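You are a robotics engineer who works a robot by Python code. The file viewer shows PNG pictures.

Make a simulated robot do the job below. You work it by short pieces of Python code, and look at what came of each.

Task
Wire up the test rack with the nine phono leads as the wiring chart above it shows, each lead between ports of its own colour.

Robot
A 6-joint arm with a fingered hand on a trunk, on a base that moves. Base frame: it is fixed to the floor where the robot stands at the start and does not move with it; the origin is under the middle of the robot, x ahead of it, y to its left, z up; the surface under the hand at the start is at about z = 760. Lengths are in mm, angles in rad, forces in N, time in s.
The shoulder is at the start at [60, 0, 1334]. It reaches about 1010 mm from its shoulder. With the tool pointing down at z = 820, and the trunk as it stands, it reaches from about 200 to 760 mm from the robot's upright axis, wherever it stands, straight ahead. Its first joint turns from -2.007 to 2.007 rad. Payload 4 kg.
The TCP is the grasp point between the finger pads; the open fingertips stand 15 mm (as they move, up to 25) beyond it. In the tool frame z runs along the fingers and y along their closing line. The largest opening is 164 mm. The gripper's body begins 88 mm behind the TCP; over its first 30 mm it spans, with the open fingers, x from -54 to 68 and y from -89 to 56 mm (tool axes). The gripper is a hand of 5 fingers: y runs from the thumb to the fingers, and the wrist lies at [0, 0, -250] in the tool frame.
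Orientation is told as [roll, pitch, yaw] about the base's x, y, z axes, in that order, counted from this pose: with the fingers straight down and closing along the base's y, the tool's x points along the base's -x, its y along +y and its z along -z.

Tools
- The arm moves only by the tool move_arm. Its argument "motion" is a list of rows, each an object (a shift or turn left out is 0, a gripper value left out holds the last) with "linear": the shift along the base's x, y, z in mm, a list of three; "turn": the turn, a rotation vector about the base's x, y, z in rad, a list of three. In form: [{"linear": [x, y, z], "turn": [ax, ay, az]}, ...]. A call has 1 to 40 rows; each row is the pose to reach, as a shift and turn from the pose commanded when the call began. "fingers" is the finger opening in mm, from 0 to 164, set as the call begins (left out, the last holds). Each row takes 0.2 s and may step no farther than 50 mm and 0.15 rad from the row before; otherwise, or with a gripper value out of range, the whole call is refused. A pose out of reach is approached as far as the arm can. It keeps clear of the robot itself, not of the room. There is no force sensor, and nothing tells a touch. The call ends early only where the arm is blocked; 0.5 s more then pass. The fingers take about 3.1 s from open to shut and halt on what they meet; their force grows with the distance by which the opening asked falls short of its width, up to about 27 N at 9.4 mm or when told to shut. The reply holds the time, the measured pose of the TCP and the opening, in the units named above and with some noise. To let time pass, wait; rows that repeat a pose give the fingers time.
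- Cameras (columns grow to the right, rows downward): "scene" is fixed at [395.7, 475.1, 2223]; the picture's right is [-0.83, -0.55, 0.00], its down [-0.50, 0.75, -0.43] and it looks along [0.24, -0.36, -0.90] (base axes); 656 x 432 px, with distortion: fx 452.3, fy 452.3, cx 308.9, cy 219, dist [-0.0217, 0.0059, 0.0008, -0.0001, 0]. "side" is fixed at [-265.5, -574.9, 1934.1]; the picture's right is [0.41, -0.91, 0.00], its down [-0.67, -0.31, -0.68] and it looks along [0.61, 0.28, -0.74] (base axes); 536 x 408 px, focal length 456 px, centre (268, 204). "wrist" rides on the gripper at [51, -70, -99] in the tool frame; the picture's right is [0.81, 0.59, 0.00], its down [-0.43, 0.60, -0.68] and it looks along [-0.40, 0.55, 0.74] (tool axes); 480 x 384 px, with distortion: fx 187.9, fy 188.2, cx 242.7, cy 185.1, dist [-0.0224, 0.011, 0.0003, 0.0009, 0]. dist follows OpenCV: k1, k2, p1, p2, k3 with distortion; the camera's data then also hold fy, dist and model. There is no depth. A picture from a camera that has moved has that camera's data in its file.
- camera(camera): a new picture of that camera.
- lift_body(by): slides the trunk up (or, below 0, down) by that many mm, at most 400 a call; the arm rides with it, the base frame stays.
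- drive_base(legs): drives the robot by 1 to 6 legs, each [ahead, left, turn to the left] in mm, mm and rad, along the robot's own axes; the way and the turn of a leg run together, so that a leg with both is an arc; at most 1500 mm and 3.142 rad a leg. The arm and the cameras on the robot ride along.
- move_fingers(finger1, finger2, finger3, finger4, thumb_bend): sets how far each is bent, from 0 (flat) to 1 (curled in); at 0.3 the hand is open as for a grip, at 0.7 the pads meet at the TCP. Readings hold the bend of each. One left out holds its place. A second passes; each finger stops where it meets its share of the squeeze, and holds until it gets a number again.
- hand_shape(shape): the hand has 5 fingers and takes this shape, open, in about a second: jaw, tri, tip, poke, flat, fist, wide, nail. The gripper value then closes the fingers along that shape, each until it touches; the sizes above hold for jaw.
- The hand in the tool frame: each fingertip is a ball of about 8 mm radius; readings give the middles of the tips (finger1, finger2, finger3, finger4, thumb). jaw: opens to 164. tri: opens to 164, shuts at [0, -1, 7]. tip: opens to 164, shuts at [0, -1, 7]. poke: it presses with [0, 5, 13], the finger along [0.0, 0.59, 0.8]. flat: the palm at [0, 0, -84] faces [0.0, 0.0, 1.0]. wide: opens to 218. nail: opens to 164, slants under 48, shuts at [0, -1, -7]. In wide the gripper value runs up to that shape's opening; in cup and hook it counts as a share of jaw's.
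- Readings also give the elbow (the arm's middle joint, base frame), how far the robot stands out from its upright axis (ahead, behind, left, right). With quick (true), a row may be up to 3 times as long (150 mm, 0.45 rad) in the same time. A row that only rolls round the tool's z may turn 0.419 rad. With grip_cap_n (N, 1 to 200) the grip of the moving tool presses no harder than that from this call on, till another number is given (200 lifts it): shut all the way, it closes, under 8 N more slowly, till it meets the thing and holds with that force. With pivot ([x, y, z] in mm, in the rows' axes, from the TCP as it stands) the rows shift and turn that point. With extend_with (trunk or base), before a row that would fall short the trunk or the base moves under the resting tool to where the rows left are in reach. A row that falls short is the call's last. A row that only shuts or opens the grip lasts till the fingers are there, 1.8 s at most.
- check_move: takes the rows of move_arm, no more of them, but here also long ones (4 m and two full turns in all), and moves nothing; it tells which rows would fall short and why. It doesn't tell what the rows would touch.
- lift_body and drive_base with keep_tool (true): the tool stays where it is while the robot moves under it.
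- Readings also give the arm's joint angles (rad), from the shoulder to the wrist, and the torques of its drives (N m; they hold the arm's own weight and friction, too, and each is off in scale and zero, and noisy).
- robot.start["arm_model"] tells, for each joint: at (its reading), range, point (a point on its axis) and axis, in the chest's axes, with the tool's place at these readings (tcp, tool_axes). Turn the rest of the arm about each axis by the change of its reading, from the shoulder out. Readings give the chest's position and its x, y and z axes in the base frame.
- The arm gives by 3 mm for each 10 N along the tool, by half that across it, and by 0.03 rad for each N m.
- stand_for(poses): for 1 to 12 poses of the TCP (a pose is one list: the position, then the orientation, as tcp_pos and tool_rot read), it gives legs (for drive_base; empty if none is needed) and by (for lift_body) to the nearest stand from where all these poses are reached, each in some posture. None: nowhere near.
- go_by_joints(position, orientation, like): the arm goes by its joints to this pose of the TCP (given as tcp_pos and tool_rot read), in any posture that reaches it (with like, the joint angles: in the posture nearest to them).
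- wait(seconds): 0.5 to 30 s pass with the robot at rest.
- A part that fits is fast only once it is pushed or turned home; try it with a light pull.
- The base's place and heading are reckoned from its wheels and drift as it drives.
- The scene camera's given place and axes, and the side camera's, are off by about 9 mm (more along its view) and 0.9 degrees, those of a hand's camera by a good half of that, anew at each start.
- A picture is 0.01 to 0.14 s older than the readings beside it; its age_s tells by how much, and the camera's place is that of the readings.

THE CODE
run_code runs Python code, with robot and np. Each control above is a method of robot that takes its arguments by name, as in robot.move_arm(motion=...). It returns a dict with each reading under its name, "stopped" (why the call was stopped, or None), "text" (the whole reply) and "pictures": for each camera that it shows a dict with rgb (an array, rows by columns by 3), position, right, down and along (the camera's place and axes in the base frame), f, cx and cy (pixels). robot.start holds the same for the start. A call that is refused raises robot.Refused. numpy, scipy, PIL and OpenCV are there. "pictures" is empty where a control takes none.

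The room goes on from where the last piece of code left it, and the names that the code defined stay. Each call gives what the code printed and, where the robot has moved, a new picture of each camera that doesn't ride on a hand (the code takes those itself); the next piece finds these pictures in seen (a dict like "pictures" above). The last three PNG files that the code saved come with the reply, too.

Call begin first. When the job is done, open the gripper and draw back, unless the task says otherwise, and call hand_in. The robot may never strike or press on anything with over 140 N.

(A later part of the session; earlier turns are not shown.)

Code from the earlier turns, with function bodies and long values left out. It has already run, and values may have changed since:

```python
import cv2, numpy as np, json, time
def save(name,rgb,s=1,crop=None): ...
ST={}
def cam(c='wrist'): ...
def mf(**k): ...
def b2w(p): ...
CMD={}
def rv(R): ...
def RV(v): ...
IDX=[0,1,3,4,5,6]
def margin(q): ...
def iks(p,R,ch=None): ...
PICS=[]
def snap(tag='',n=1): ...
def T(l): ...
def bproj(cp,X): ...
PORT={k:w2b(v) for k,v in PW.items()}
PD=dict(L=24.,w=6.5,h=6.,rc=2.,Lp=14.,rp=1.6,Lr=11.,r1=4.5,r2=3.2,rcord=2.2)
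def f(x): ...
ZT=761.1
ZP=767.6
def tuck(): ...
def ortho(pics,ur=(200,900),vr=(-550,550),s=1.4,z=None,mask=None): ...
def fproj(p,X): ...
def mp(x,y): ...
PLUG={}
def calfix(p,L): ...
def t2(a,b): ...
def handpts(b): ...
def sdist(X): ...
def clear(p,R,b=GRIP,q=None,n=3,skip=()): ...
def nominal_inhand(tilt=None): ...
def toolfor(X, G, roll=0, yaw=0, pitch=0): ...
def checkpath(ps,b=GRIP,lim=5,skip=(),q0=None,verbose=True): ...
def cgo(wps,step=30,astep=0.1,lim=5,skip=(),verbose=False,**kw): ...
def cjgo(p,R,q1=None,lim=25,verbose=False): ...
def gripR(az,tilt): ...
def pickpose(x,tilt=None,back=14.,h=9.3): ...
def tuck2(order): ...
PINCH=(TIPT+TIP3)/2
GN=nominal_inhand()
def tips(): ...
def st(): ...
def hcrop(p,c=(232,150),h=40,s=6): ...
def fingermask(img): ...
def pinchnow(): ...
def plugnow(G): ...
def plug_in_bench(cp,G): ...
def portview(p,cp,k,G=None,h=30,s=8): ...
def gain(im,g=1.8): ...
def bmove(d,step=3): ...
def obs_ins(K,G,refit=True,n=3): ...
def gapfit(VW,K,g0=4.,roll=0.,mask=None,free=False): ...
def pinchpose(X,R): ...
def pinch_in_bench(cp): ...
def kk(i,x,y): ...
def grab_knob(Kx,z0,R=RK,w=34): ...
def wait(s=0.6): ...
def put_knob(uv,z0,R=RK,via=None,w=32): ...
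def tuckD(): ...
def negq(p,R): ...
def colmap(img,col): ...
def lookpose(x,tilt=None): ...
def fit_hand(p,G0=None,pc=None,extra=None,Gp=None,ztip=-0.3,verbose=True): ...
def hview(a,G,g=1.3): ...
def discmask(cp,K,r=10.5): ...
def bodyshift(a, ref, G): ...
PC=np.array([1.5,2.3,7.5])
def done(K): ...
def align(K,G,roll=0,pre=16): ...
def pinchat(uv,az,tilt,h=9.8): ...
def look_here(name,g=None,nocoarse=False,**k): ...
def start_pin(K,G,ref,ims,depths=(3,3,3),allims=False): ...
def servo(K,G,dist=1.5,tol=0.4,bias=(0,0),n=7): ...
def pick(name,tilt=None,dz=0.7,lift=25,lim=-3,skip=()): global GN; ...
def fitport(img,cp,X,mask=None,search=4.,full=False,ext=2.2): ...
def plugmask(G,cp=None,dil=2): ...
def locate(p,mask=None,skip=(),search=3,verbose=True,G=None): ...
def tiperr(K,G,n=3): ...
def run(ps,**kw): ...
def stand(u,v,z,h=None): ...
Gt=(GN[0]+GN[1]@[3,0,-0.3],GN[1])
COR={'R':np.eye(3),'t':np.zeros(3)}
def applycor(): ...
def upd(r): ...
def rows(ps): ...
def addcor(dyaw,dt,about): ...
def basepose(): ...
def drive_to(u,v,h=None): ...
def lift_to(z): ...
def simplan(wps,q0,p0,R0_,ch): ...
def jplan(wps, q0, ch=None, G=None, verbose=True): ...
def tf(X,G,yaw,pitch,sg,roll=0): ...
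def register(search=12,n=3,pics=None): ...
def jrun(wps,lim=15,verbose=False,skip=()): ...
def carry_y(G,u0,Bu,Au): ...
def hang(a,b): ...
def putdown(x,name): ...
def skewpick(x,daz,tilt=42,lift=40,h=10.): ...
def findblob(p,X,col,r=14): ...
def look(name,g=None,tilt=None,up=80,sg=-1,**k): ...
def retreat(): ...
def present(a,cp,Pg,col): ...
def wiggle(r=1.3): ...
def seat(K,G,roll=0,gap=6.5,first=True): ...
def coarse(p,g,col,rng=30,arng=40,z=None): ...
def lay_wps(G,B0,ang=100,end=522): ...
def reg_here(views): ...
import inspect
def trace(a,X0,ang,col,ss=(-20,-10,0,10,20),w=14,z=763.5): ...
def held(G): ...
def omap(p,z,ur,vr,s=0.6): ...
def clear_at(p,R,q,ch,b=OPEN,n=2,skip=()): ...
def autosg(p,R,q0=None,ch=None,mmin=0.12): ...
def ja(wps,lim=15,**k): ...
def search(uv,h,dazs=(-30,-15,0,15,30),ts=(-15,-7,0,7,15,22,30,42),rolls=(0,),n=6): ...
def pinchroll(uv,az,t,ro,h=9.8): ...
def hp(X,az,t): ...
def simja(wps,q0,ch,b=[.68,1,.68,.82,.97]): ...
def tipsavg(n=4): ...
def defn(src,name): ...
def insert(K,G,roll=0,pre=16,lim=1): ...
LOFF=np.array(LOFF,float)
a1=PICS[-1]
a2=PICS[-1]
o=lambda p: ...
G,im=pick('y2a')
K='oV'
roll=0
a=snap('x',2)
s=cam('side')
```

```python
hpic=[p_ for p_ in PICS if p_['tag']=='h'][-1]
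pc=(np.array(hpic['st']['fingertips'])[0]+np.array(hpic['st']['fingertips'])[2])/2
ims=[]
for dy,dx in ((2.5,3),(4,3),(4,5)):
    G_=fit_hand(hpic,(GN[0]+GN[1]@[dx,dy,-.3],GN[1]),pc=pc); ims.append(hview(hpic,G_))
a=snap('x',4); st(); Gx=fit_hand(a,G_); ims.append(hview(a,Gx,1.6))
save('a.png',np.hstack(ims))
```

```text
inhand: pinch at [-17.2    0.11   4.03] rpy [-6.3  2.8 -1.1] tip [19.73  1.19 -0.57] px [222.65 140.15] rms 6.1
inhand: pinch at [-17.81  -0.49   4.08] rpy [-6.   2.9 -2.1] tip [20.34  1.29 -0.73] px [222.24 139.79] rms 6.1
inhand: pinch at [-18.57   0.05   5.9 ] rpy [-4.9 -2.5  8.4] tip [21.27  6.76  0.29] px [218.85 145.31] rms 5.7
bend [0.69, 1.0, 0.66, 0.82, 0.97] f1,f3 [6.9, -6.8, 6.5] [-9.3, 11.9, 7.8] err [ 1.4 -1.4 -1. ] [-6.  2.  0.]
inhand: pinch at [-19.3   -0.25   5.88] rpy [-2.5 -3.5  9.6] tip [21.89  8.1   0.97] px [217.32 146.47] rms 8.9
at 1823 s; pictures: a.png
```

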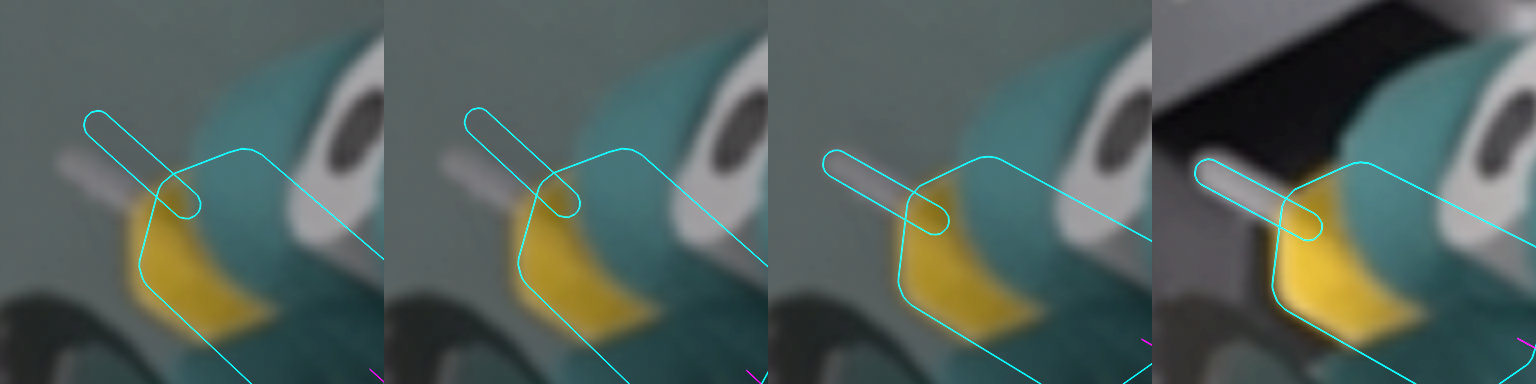

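```python
def Gprior(n=6):
    F=np.mean([np.array(p_['st']['fingertips']) for p_ in PICS[-n:] if abs(p_['st']['bend'][0]-ST['bend'][0])<.015],0)
    l=F[2]-F[0]; l/=np.linalg.norm(l); l0=GN[1][:,1]; ax=np.cross(l0,l); Q=RV(ax/np.linalg.norm(ax)*np.arcsin(np.linalg.norm(ax)))
    pc=(F[0]+F[2])/2; print('axis turn',np.degrees(rv(GN[1].T@Q@GN[1])).round(1))
    return Q
Q=Gprior(2)
GP=(GN[0].copy(),Q@GN[1]); GP=(Gx[0]-GN[1][:,2]*(((Gx[0]-GN[0])@GN[1])[2]),GP[1])
G=fit_hand(a,Gx,Gp=GP); G2=fit_hand(hpic,G,pc=pc,Gp=GP); save('c.png',np.hstack([hview(a,G,1.6),hview(hpic,G2)]))
src=inspect.getsource(insert).replace("pre=16,lim=1)","pre=16,lim=1,Gp=None)").replace("extra=discmask(cp,K))","extra=discmask(cp,K),Gp=Gp)")
defn(src,'insert')
src=inspect.getsource(seat).replace("    for attempt in range(3):\n","""    Rn=toolfor(PORT[K],Gt,roll)[1]
    if np.linalg.norm(rv(Rn@CMD['R'].T))>0.07:
        c_=CMD['p']+CMD['R']@PC; go(c_-Rn@PC+b2w([-6,0,1]),Rn,step=3,astep=.04); wait()
    for attempt in range(3):
""")
defn(src,'seat'); print(PC)
print([clear(*toolfor(PORT[K]+[-d,0,0],G,roll),ST['bend'],n=2) for d in (30,6)])
```

```text
axis turn [-10.9   0.    7.6]
inhand: pinch at [-19.28  -0.22   5.89] rpy [ 1.5 -4.2  3.1] tip [21.81  8.36  0.78] px [217.5  146.75] rms 8.9
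inhand: pinch at [-18.76   0.46   5.51] rpy [ 1.  -2.3  2.6] tip [21.33  7.11  0.17] px [218.81 145.6 ] rms 5.6
[1.5 2.3 7.5]
[[(41.3, 'sel', 62), (54.8, 'ci2V', 17)], [(17.7, 'sel', 53), (51.9, 'pi2V', 53)]]
at 1823 s; pictures: c.png
```

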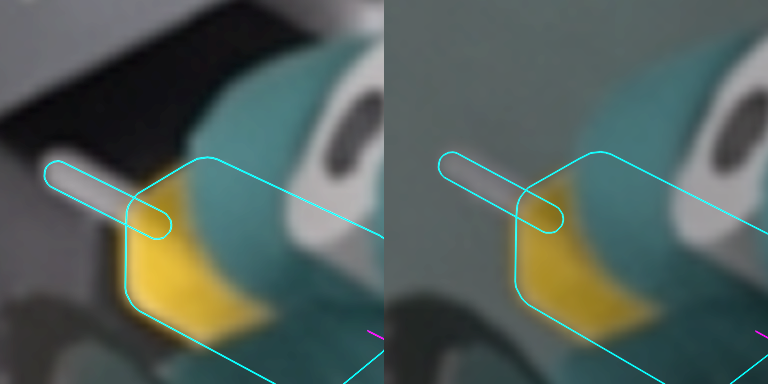

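```python
G=G2
cgo([toolfor(PORT[K]+[-55,0,35],G,0)],step=10,lim=5)
insert(K,G,0,Gp=G2); save('b.png',cam()['rgb'],1.5)
```

```text
loc [ 1.31 -1.09 -0.18] [ 0.7 -0.  -1.8] [('oV', 0.11, np.float64(0.06)), ('oL', 0.06, np.float64(0.06)), ('oR', 0.07, np.float64(0.06))]
inhand: pinch at [-19.54   0.17   5.54] rpy [0.5 0.4 1.1] tip [21.91  8.13 -0.24] px [218.4  146.16] rms 5.5
servo 2 [ 0.31  0.01 -0.  ]
LOFF [ 1.25 -0.68 -0.2 ] 4
tip [ 1.7  0.1 -0.3] sh [0.25 0.5 ] dep 1.2 dT -0.2 | tip [ 2.8  0.1 -0.3] sh [1.5 1. ] dep 1.0 dT -1.1 | tip [ 4.1  0.4 -1. ] sh [2.5 1.5] dep 1.2 dT -2.8
Traceback (most recent call last):
  File "code165", line 3, in <module>
    insert(K,G,0,Gp=G2); save('b.png',cam()['rgb'],1.5)
    ~~~~~~^^^^^^^^^^^^^
RuntimeError: missed
at 1836 s; pictures: scene, side, a.png
```

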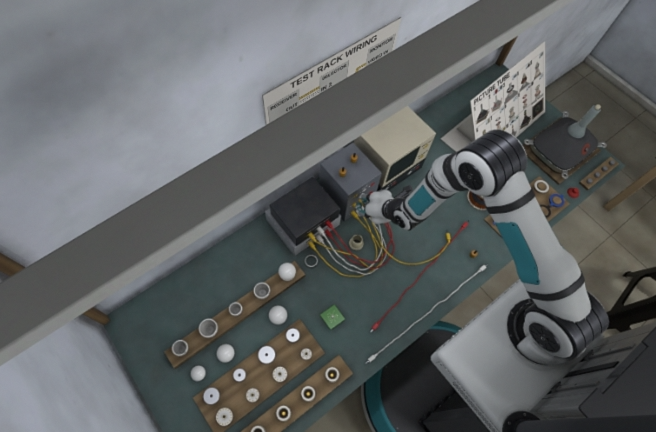

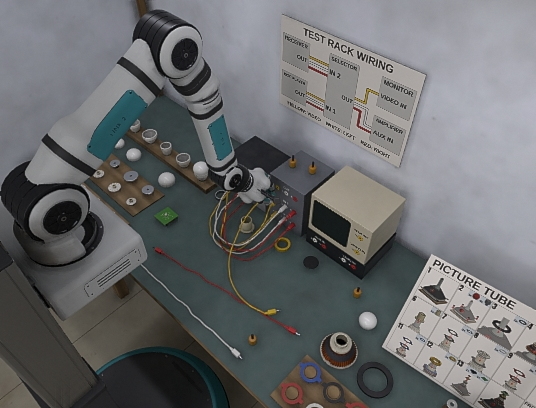

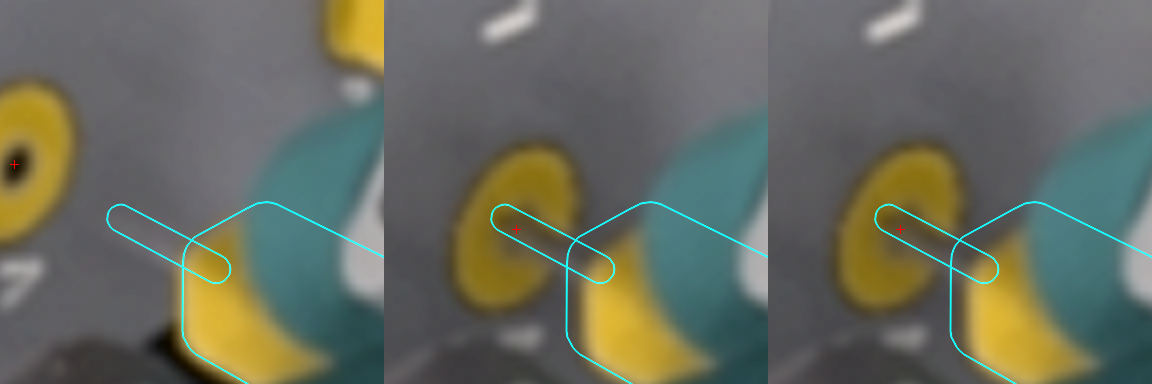

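```python
G=ST['G']; bmove([-8,0,0]); wait(); st()
a=snap('ins',4); cp=locate(a); Gn=fit_hand(a,G,extra=discmask(cp,K),Gp=G2); print(bodyshift(a,[p_ for p_ in PICS if p_['tag']=='ins'][-9],G)[0] if False else '')
P=plug_in_bench(cp,Gn); print(P[0]+P[1][:,0]*PD['Lp']-PORT[K],P[1][:,0])
G=Gn; ims=[gain(portview(a,cp,K,G,h=24,s=8),1.6)]
b,cp=servo(K,G); ims.append(gain(portview(b,cp,K,G,h=24,s=8),1.6))
ims,dep=start_pin(K,G,a,ims,depths=(2.,2.),allims=True)
save('a.png',np.hstack(ims)); save('b.png',np.hstack([gain(hcrop(p_,(220,146),14,14),1.8) for p_ in (a,b,PICS[-2],PICS[-1])]))
```

```text
bend [0.7, 1.0, 0.66, 0.82, 0.96] f1,f3 [5.4, -6.9, 6.6] [-9.1, 11.6, 10.1] err [-0.2 -0.9 -1.2] [-1.  4. -2.]
loc [ 0.6  -0.06  0.03] [ 2.  -0.1 -2.2] [('oV', 0.16, np.float64(0.06)), ('oL', 0.09, np.float64(0.06)), ('oR', 0.11, np.float64(0.07))]
inhand: pinch at [-18.19   0.13   5.65] rpy [ 1.7 -1.6  2.3] tip [21.75  9.27  0.1 ] px [217.91 147.54] rms 5.2

[-10.731   1.608   0.291] [0.999 0.015 0.036]
servo 2 [-0.52  0.27  0.27]
tip [ 0.5  0.2 -0.5] sh [0.25 0.5 ] dep -0.0 dT 0.3 | tip [ 2.4  0.3 -0.3] sh [0.25 0.5 ] dep 1.8 dT -0.4
at 1843 s; pictures: scene, side, a.png, b.png
```

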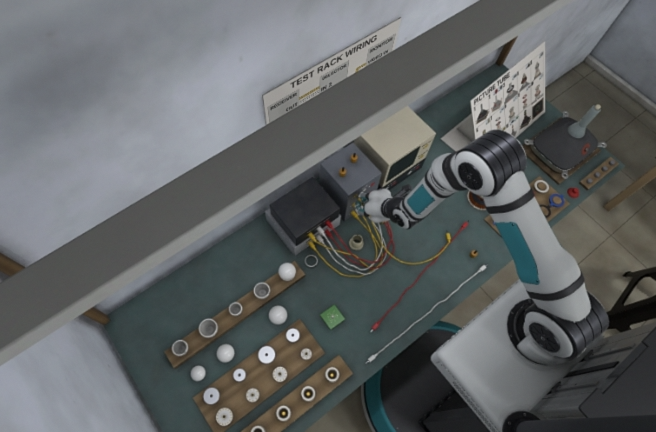

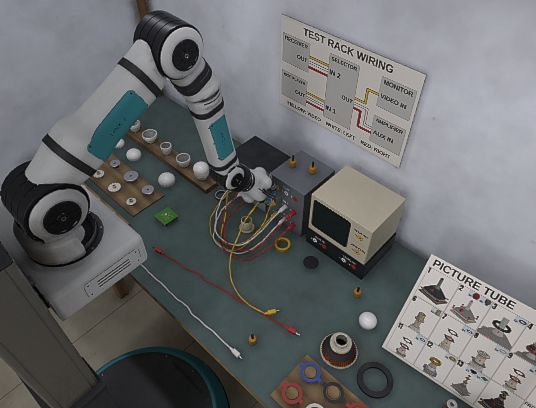

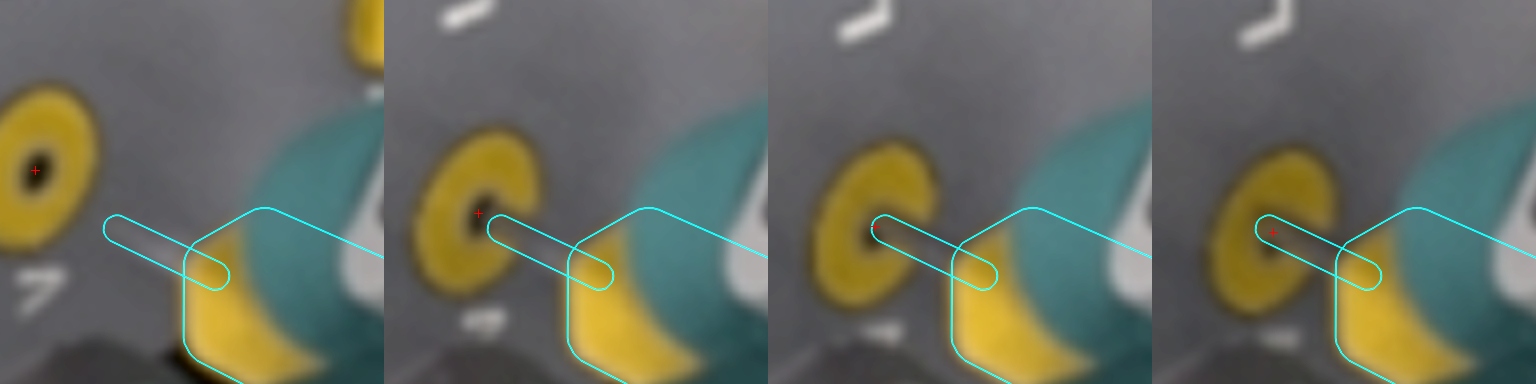

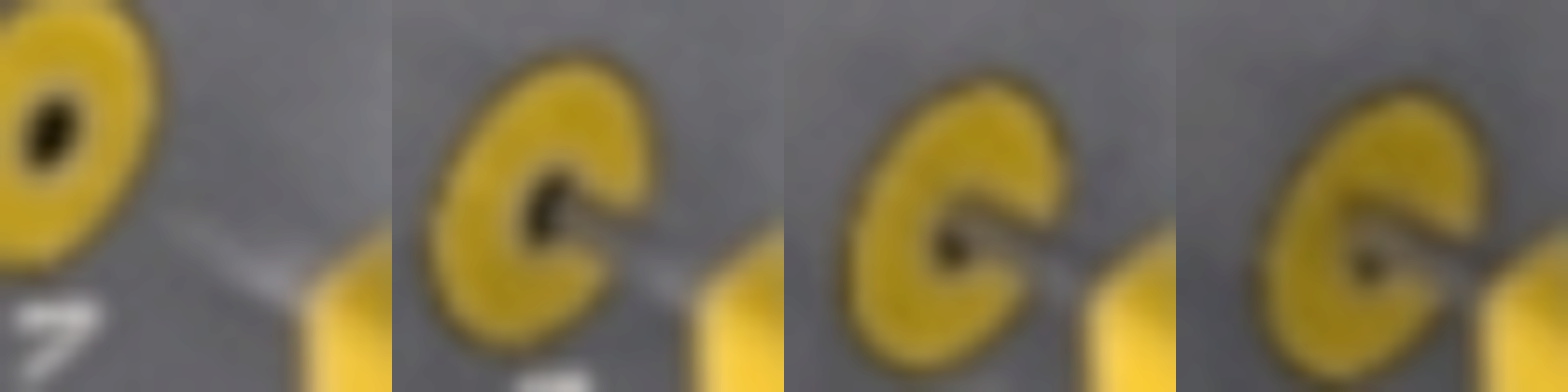

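```python
bmove([-1.5,0.8,-0.7]); wait(); n0=len(PICS)
ims,dep=start_pin(K,G,a,[],depths=(1.5,2,2),allims=True)
save('a.png',np.hstack(ims)); save('b.png',np.hstack([gain(hcrop(p_,(220,146),14,14),1.8) for p_ in PICS[n0:]]))
```

```text
tip [ 1.9  1.1 -0.1] sh [0.25 0.5 ] dep 1.3 dT -0.2 | tip [ 3.2  1.2 -1.2] sh [0.75 0.75] dep 2.2 dT -1.6 | tip [ 3.9  0.9 -1.3] sh [1.5 1.5] dep 1.7 dT -3.0
at 1848 s; pictures: scene, side, a.png, b.png
```

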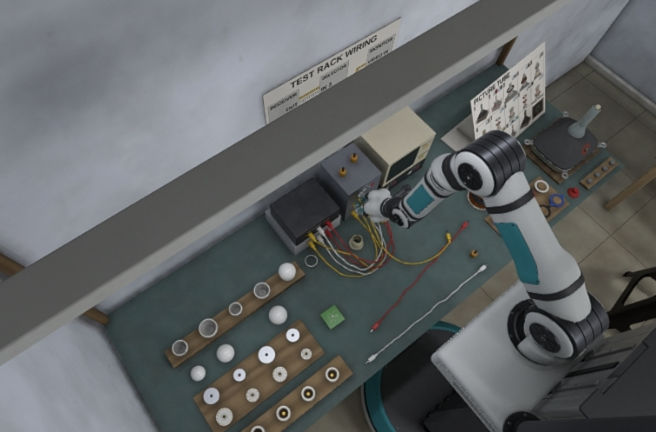

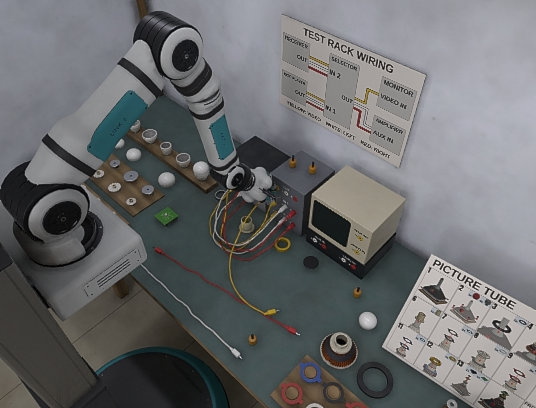

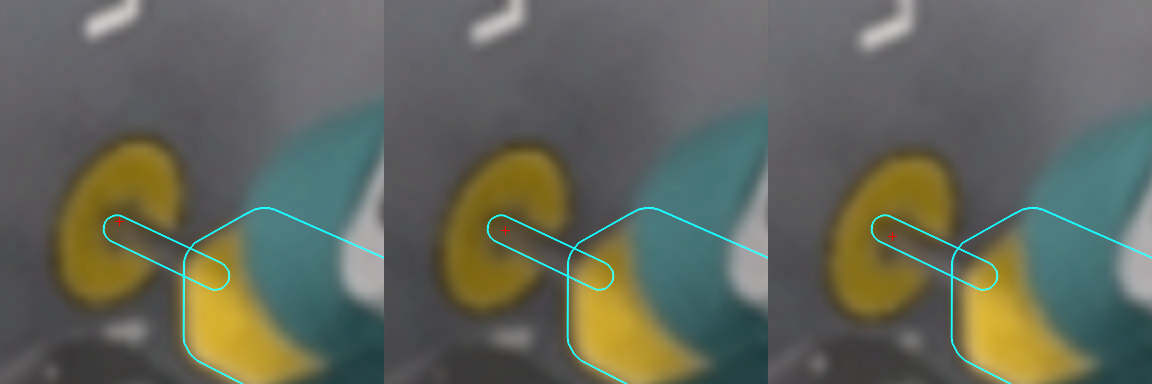

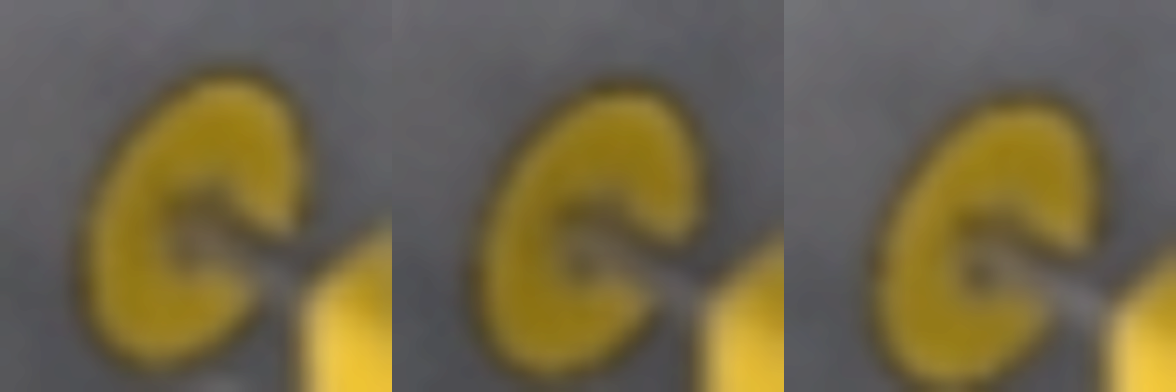

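```python
n0=len(PICS); t0=np.array(ST['joint torques']); out=[]
def probe(tag):
    e,b,cp=tiperr(K,G); sh=bodyshift(b,a,G); print(tag,e.round(1),sh[0],'dep %.1f'%(e[0]-np.linalg.norm(sh[0])),(np.array(ST['joint torques'])-t0).round(1),ST['bend'][:3])
bmove([-1,0.8,0]); wait(); probe('left')
wiggle(1.6); wait(); probe('wig')
bmove([2,0,0],step=1.5); wait(); probe('push')
save('b.png',np.hstack([gain(hcrop(p_,(220,146),14,14),1.8) for p_ in PICS[n0:]]))
```

```text
left [ 3.6  1.6 -1.3] [1.25 1.  ] dep 2.0 [-0.6  0.6 -0.5  0.5  0.   0.3  0. ] [0.7, 1.0, 0.66]
wig [ 3.7  1.9 -1.2] [1.5 1. ] dep 1.9 [-0.2  0.3 -0.3  0.9  0.   0.2 -0.1] [0.7, 1.0, 0.66]
push [ 4.5  2.  -1.8] [2.25 1.5 ] dep 1.8 [-0.6  0.1 -0.1 -0.8  0.  -0.1  0. ] [0.69, 1.0, 0.66]
at 1853 s; pictures: scene, side, b.png
```

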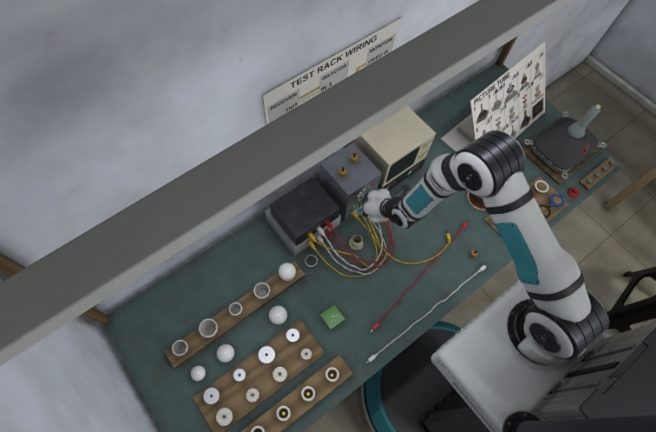

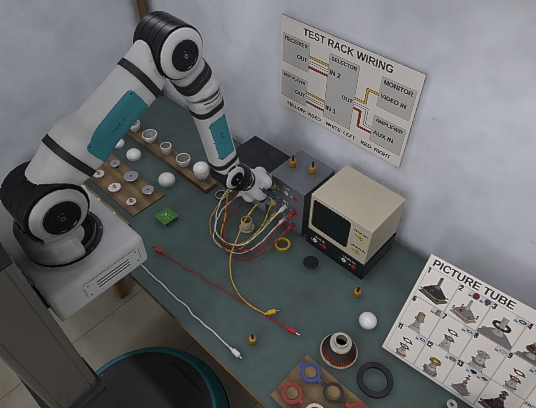

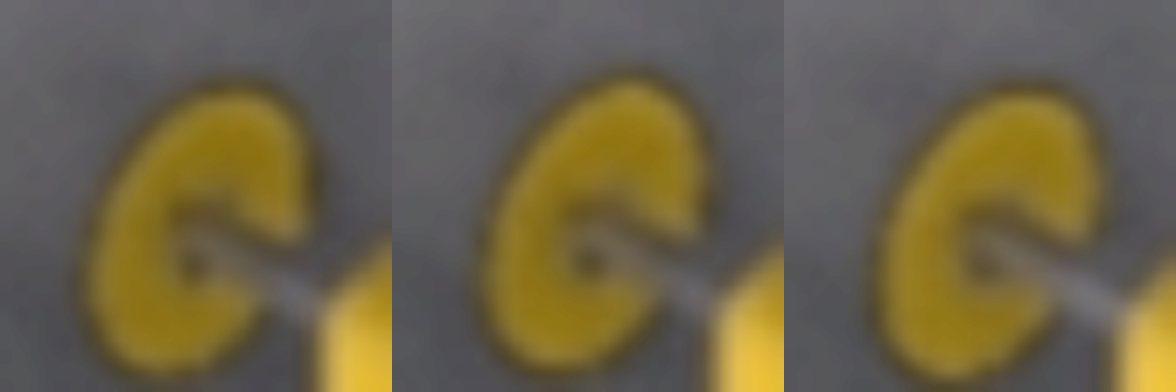

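```python
bmove([-5,-1,1],step=2); bmove([-20,0,3],step=5); wait(); held(G); LOFF[:]=0
cgo([toolfor(PORT[K]+[-65,0,35],G,0)],step=10,lim=5)
def pin_pose(X,az):
    R=gripR(az,42); return b2w(X)-R@PINCH,R
jrun([(*pin_pose([520,70,975],15),-1),(*pin_pose([430,180,900],60),-1),(*pin_pose([405,225,815],78),-1)],lim=10); wait(); held(G)
p,R=pin_pose([405,228,ZT+12.5],78); cgo([(p+[0,0,12],R)],step=10,lim=3); cgo([(p,R)],step=4,lim=-1); wait()
mf(finger1=.67,finger3=.655); mf(finger1=.63,finger3=.63); cgo([(p+[0,0,30],R)],step=8,lim=-1); cgo([(p+[0,0,70],R)],lim=10)
im=look('y2a',g=np.array([405,235,np.radians(86)]),up=30,rng=15,arng=24); st(); save('a.png',im)
m=ortho([cam('scene')],ur=(221,720),vr=(-349,400),s=1.2); save('b.png',m)
```

```text
y2a [406.207 239.877   0.932] 53.4 was [405.    235.      1.501] 3.4 1
[(-0.2, 'table', 17), (25.5, 'pcb', 53), (109.2, 'board3', 59)]
bend [0.63, 1.0, 0.63, 0.82, 0.96] f1,f3 [21.7, -6.9, 6.9] [-12.9, 17.6, 5.9] err [-0.1 -1.3  0.6] [-3.  2. -2.]
at 1871 s; pictures: scene, side, a.png, b.png
```

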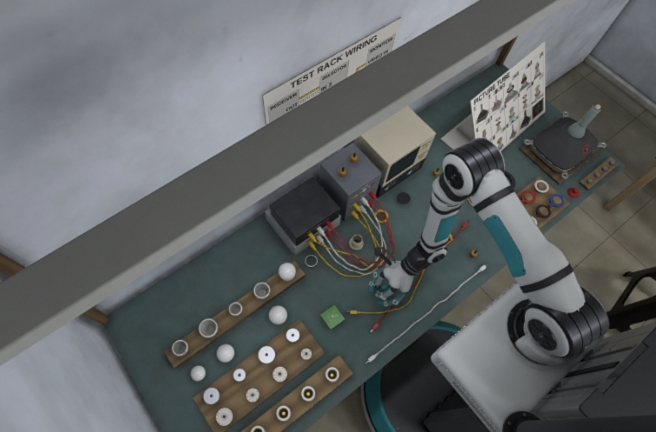

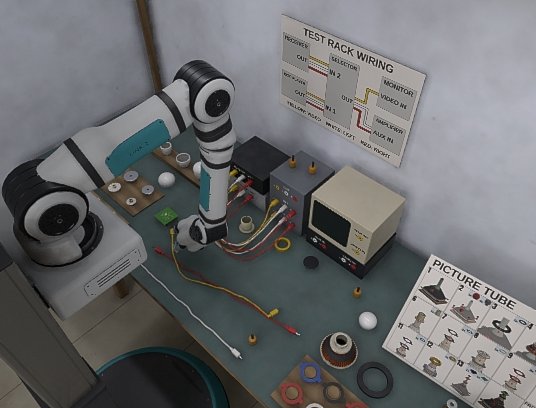

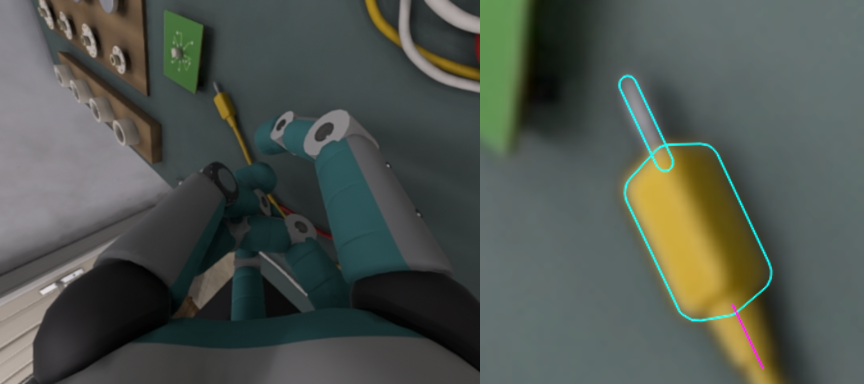

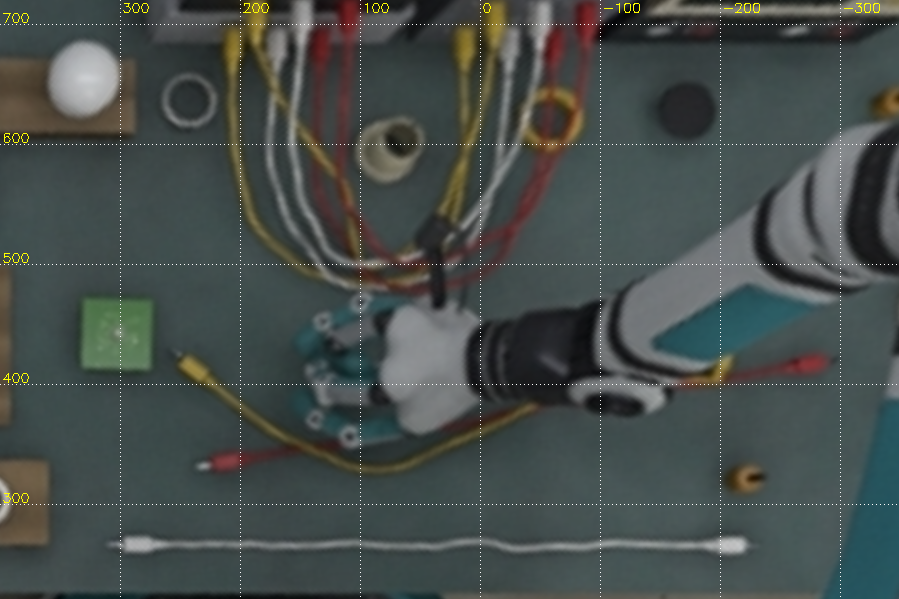

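```python
defn('''def pick(name,tilt=None,dz=0.7,lift=25,lim=-3,skip=()):
    global GN
    GN=nominal_inhand(tilt)
    x=PLUG[name]; p,R=pickpose(x,tilt); p=p+b2w([0.5,0.7,0])
    if abs(ST['bend'][0]-.63)>.005: mf(finger1=.63,finger3=.63)
    cgo([(p+[0,0,22],R)],step=20,lim=4,skip=skip); wait()
    if np.linalg.norm(np.array(ST['tcp_pos'])-CMD['p'])>4: sync(); cgo([(p+[0,0,22],R)],step=20,lim=4,skip=skip)
    cgo([(p+[0,0,dz],R)],step=7,lim=lim,skip=skip); wait(); print('tips down',tips().round(1).tolist())
    for k in range(3):
        for b in (.66,.68,.73): mf(finger1=b,finger3=b)
        F=np.array(ST['fingertips']); wait(.5); F=(F+np.array(ST['fingertips']))/2
        off=((F[0]+F[2])/2-[0.85,1.85,7.5])@GN[1][:,1]; l=(F[2]-F[0])@GN[1]; turn=np.degrees(np.arctan2(np.hypot(l[0],l[2]),l[1]))
        print('off %.1f turn %.1f'%(off,turn),ST['bend'][0],ST['bend'][2])
        if abs(off)<1.2 and abs(ST['bend'][0]-ST['bend'][2]-.005)<.02 or k==2: break
        mf(finger1=.64,finger3=.64); bmove([0,0,2.5]); p=p+R@GN[1][:,1]*off; cgo([(p+[0,0,dz+2.5],R),(p+[0,0,dz],R)],step=7,lim=lim,skip=skip); wait()
    cgo([(p+[0,0,lift],R)],step=8,lim=lim,skip=skip); wait(); st(); b=snap('h',3)
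    G=fit_hand(b); im=hview(b,G); save('c.png',im)
    F=np.array(ST['fingertips']); sep=np.linalg.norm(F[0]-F[2]); a=np.degrees(rv(GN[1].T@G[1])); t=(G[0]-GN[0])@GN[1]
    if not(21.5<sep<28) or np.abs(a[1:]).max()>7 or abs(t[0]-3)>4 or np.abs(t[1:]).max()>3: raise RuntimeError('odd grip %.1f %s %s'%(sep,a,t))
    return G,im
''','pick')
im=look('y2a',up=25,rng=8,arng=10); save('a.png',im)
G,im=pick('y2a')
```

```text
y2a [405.362 239.108   0.921] 52.8 was [406.207 239.877   0.932] 2.8 1
[(-0.2, 'table', 17), (26.4, 'pcb', 53), (109.4, 'board3', 59)]
tips down [[420.5, 223.3, 770.9], [387.0, 249.8, 770.4]]
off 0.5 turn 1.6 0.68 0.67
bend [0.68, 1.0, 0.67, 0.82, 0.98] f1,f3 [9.9, -4.9, 7.1] [-8.7, 9.5, 7.0] err [-0.6 -1.9 -1. ] [-1.  1.  4.]
inhand: pinch at [-15.13   0.02   4.82] rpy [-3.3 -0.8  2.4] tip [17.25  1.78 -0.03] px [224.15 142.69] rms 5.5
at 1884 s; pictures: scene, side, a.png, c.png
```

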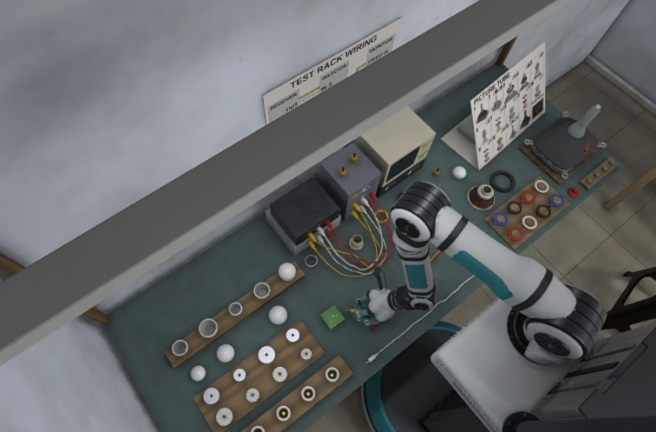

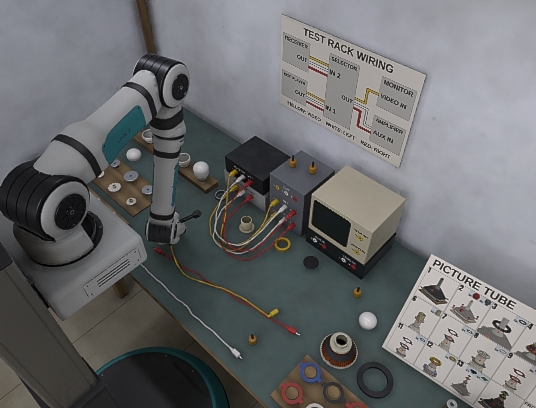

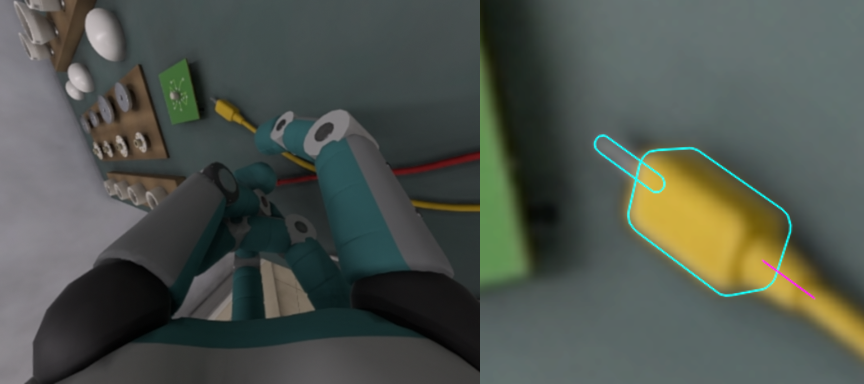

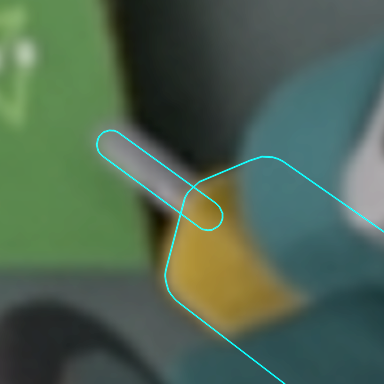

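```python
K='oV'; roll=0
cgo([(CMD['p']+b2w([5,-15,80]),None)],step=15)
jrun([tf([530,245,960],G,45,0,-1),tf([555,140,985],G,25,0,-1),tf([585,50,985],G,8,0,-1),tf(PORT[K]+[-55,0,35],G,0,0,-1,roll)],lim=8); wait(); held(G)
a=snap('x',2); save('b.png',a['rgb'],1.5); s=cam('side'); save('c.png',s['rgb'],4,(130,160,330,350))
insert(K,G,0)
```

```text
loc [ 1.44 -0.46 -0.46] [ 1.1  0.1 -2. ] [('oV', 0.14, np.float64(0.06)), ('oL', 0.05, np.float64(0.07)), ('oR', 0.08, np.float64(0.06))]
inhand: pinch at [-15.53   0.03   4.93] rpy [-0.1  0.   4.9] tip [17.6   2.81 -0.29] px [223.75 143.51] rms 6.3
servo 3 [ 0.32  0.26 -0.2 ]
LOFF [ 1.23 -0.88 -0.9 ] 5
tip [ 1.5  0.4 -0.1] sh [0.75 0.5 ] dep 0.6 dT -0.6 | tip [ 2.5  0.1 -0.3] sh [1.75 1.25] dep 0.3 dT -2.4 | tip [ 4.   0.4 -0.8] sh [3.75 2.  ] dep -0.3 dT -4.2
Traceback (most recent call last):
  File "code171", line 5, in <module>
    insert(K,G,0)
    ~~~~~~^^^^^^^
RuntimeError: missed
at 1903 s; pictures: scene, side, b.png, c.png, a.png
```

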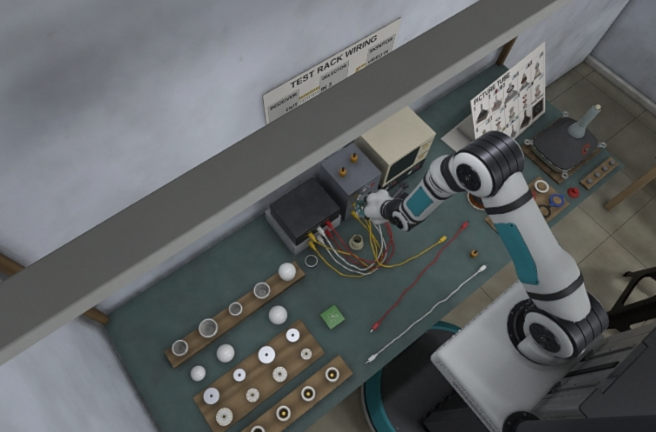

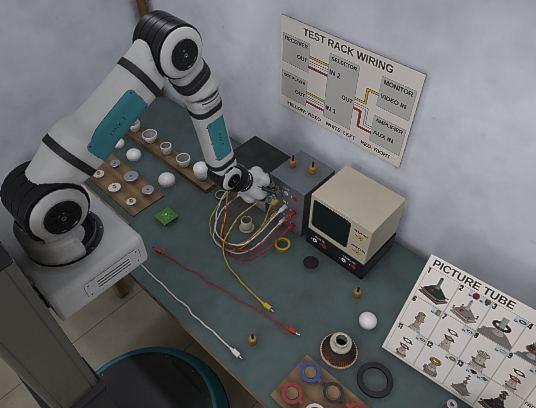

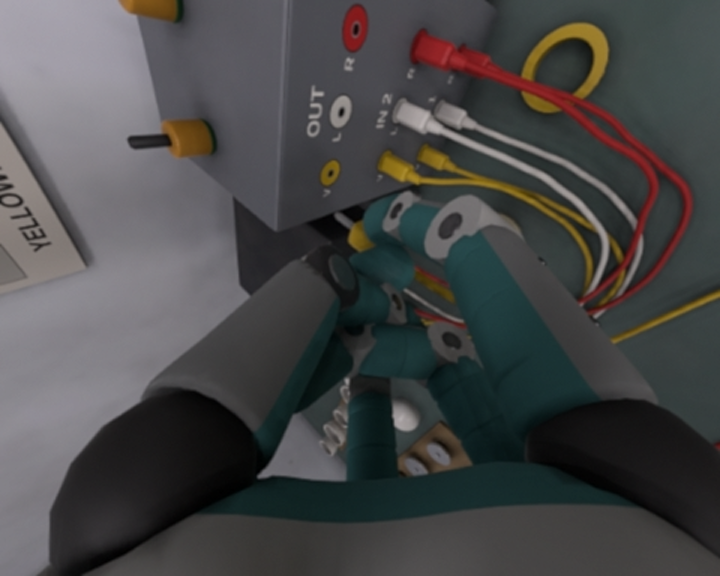

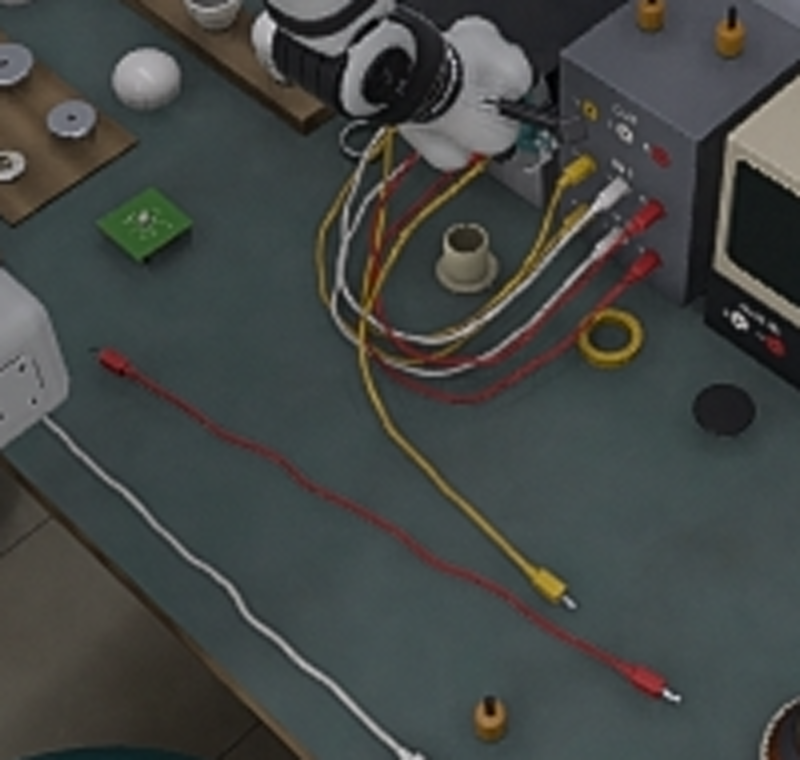

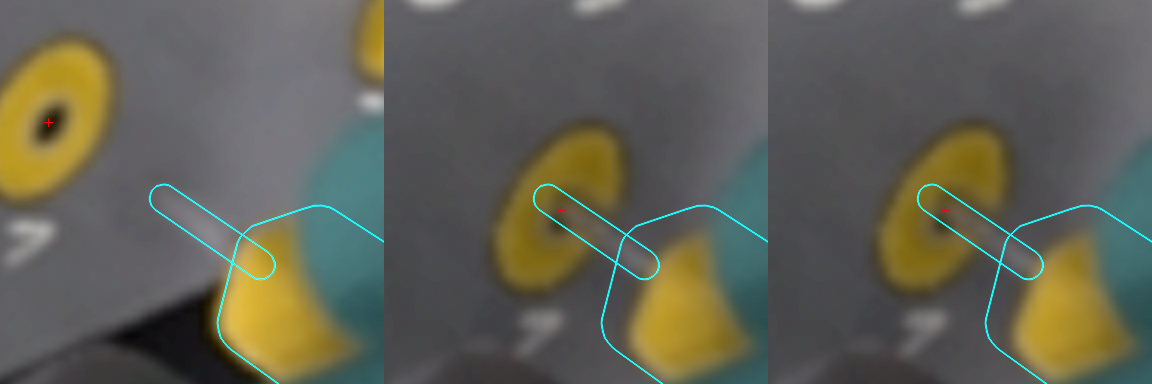

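```python
G=ST['G']; PI=PICS[-4:]
def zoomport(p_,K,s=20,h=11,cp=None):
    cp=cp or locate(p_,verbose=False,search=0); uv=bproj(cp,PORT[K])
    M=np.array([[s,0,(h-uv[0]+0)*s],[0,s,(h-uv[1])*s]],float); im=cv2.warpAffine(p_['rgb'],M,(2*h*s,2*h*s),flags=cv2.INTER_LANCZOS4)
    im=np.clip(im.astype(float)*2.0,0,255).astype(np.uint8); cv2.drawMarker(im,(h*s,h*s),(255,0,0),cv2.MARKER_CROSS,12,1)
    th=np.linspace(0,2*np.pi,13)
    for t in th[:-1]:
        q=bproj(cp,PORT[K]+2.0*np.array([0,np.cos(t),np.sin(t)]))@M[:,:2].T+M[:,2]; cv2.circle(im,tuple(np.round(q).astype(int)),1,(0,255,0),-1)
    for d,c in (([0,4,0],(0,0,255)),([0,0,4],(255,255,255)),([-4,0,0],(255,0,255))):
        q=bproj(cp,PORT[K]+d)@M[:,:2].T+M[:,2]; cv2.circle(im,tuple(np.round(q).astype(int)),4,c,-1)
    return im
save('a.png',np.hstack([zoomport(p_,K) for p_ in PI]))
wait(); a=snap('ins',6); cp=locate(a); save('b.png',np.hstack([gain(portview(a,cp,K,G,h=18,s=12),1.6),gain(hcrop(a,(226,145),18,12),1.6)])); st()
```

```text
loc [-0.07 -0.05 -0.21] [ 1.2  0.1 -1.6] [('oV', 0.17, np.float64(0.1)), ('oL', 0.05, np.float64(0.08)), ('oR', 0.09, np.float64(0.08))]
bend [0.68, 1.0, 0.67, 0.82, 0.96] f1,f3 [9.8, -3.7, 7.6] [-8.3, 10.2, 8.6] err [ 0.6 -1.2 -0.8] [-4.  4.  2.]
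at 1903 s; pictures: scene, side, a.png, b.png
```

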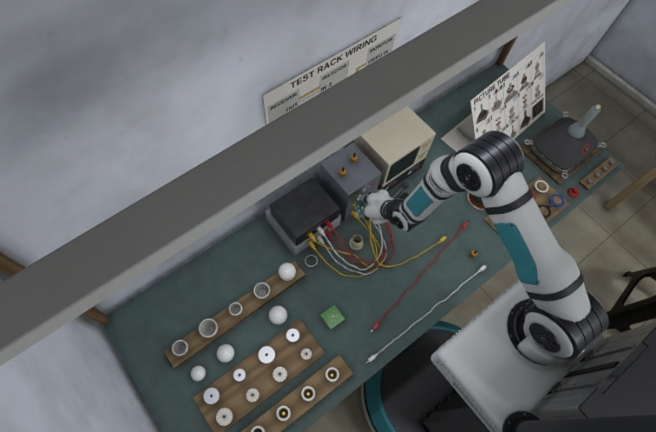

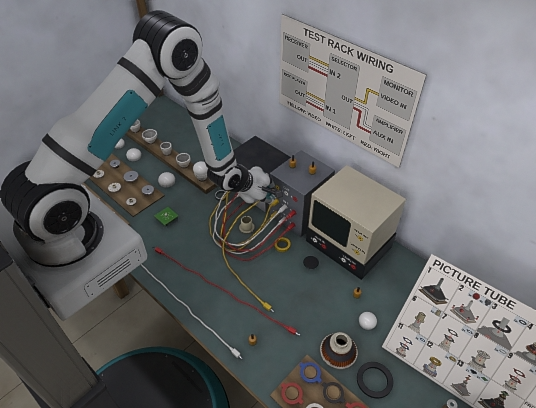

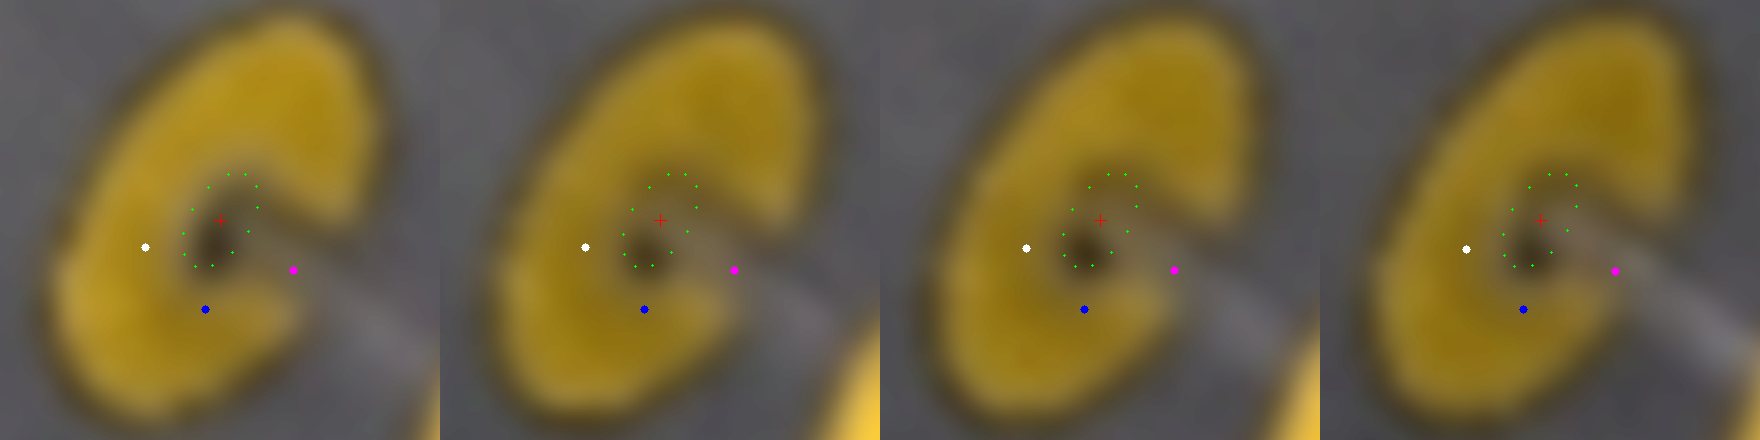

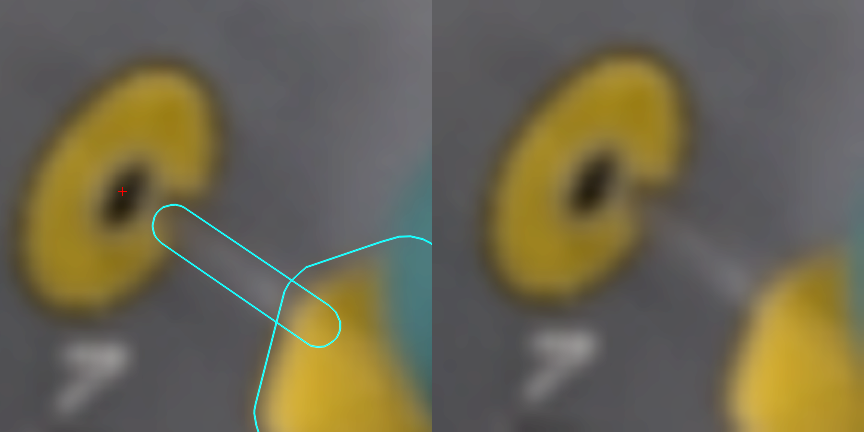

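```python
bmove([-3,0,0]); wait(); a=snap('ins',4); n0=len(PICS)
b,cp=servo(K,G,dist=2.5,tol=.3,bias=(1.3,0.3))
ims,dep=start_pin(K,G,a,[],depths=(2.5,2,2.5),allims=True)
save('a.png',np.hstack([zoomport(p_,K) for p_ in PICS[-4:]])); save('b.png',np.hstack(ims))
```

```text
servo 1 [-0.57 -0.19 -0.17]
tip [-0.2  0.9  0.8] sh [0.   0.25] dep -0.4 dT -0.0 | tip [1.6 0.9 1.1] sh [0.25 0.25] dep 1.2 dT 0.1 | tip [ 2.3  1.2 -0.6] sh [0.5 1. ] dep 1.2 dT -1.7
at 1909 s; pictures: scene, side, a.png, b.png
```

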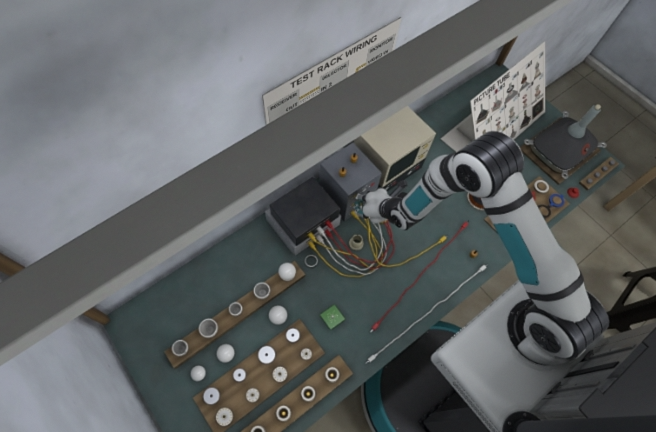

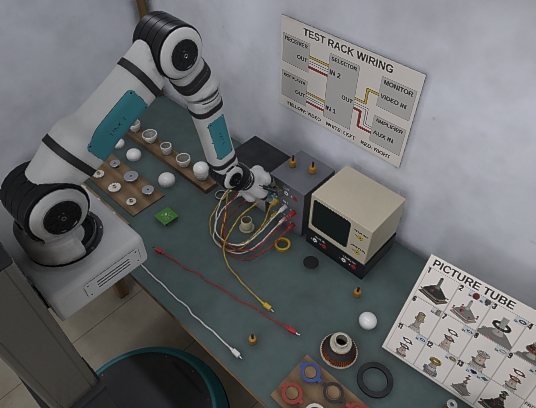

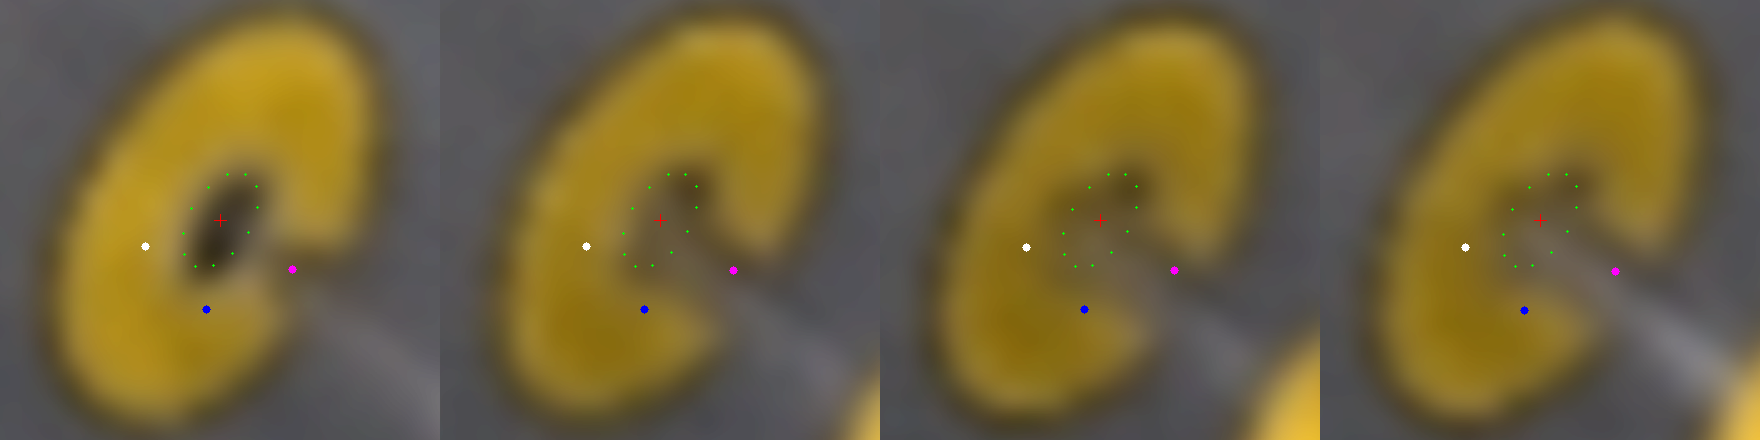

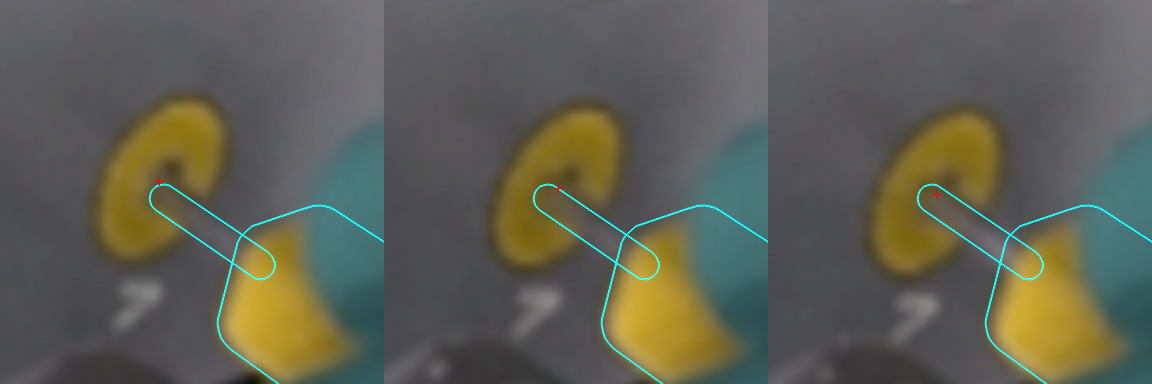

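```python
bmove([-4,0,0]); wait()
b,cp=servo(K,G,dist=0.6,tol=.25,bias=(1.2,-0.8),n=8)
ims,dep=start_pin(K,G,a,[],depths=(2,2,2.5),allims=True)
save('a.png',np.hstack([zoomport(p_,K) for p_ in PICS[-4:]])); save('b.png',np.hstack(ims))
```

```text
servo 3 [ 0.06 -0.14 -0.07]
tip [ 0.9  1.8 -1.1] sh [0.   0.25] dep 0.7 dT 0.2 | tip [ 2.2  1.2 -0.9] sh [0.25 0.5 ] dep 1.7 dT -0.3 | tip [ 5.   2.1 -1.1] sh [1.   0.75] dep 3.8 dT -1.1
at 1918 s; pictures: scene, side, a.png, b.png
```

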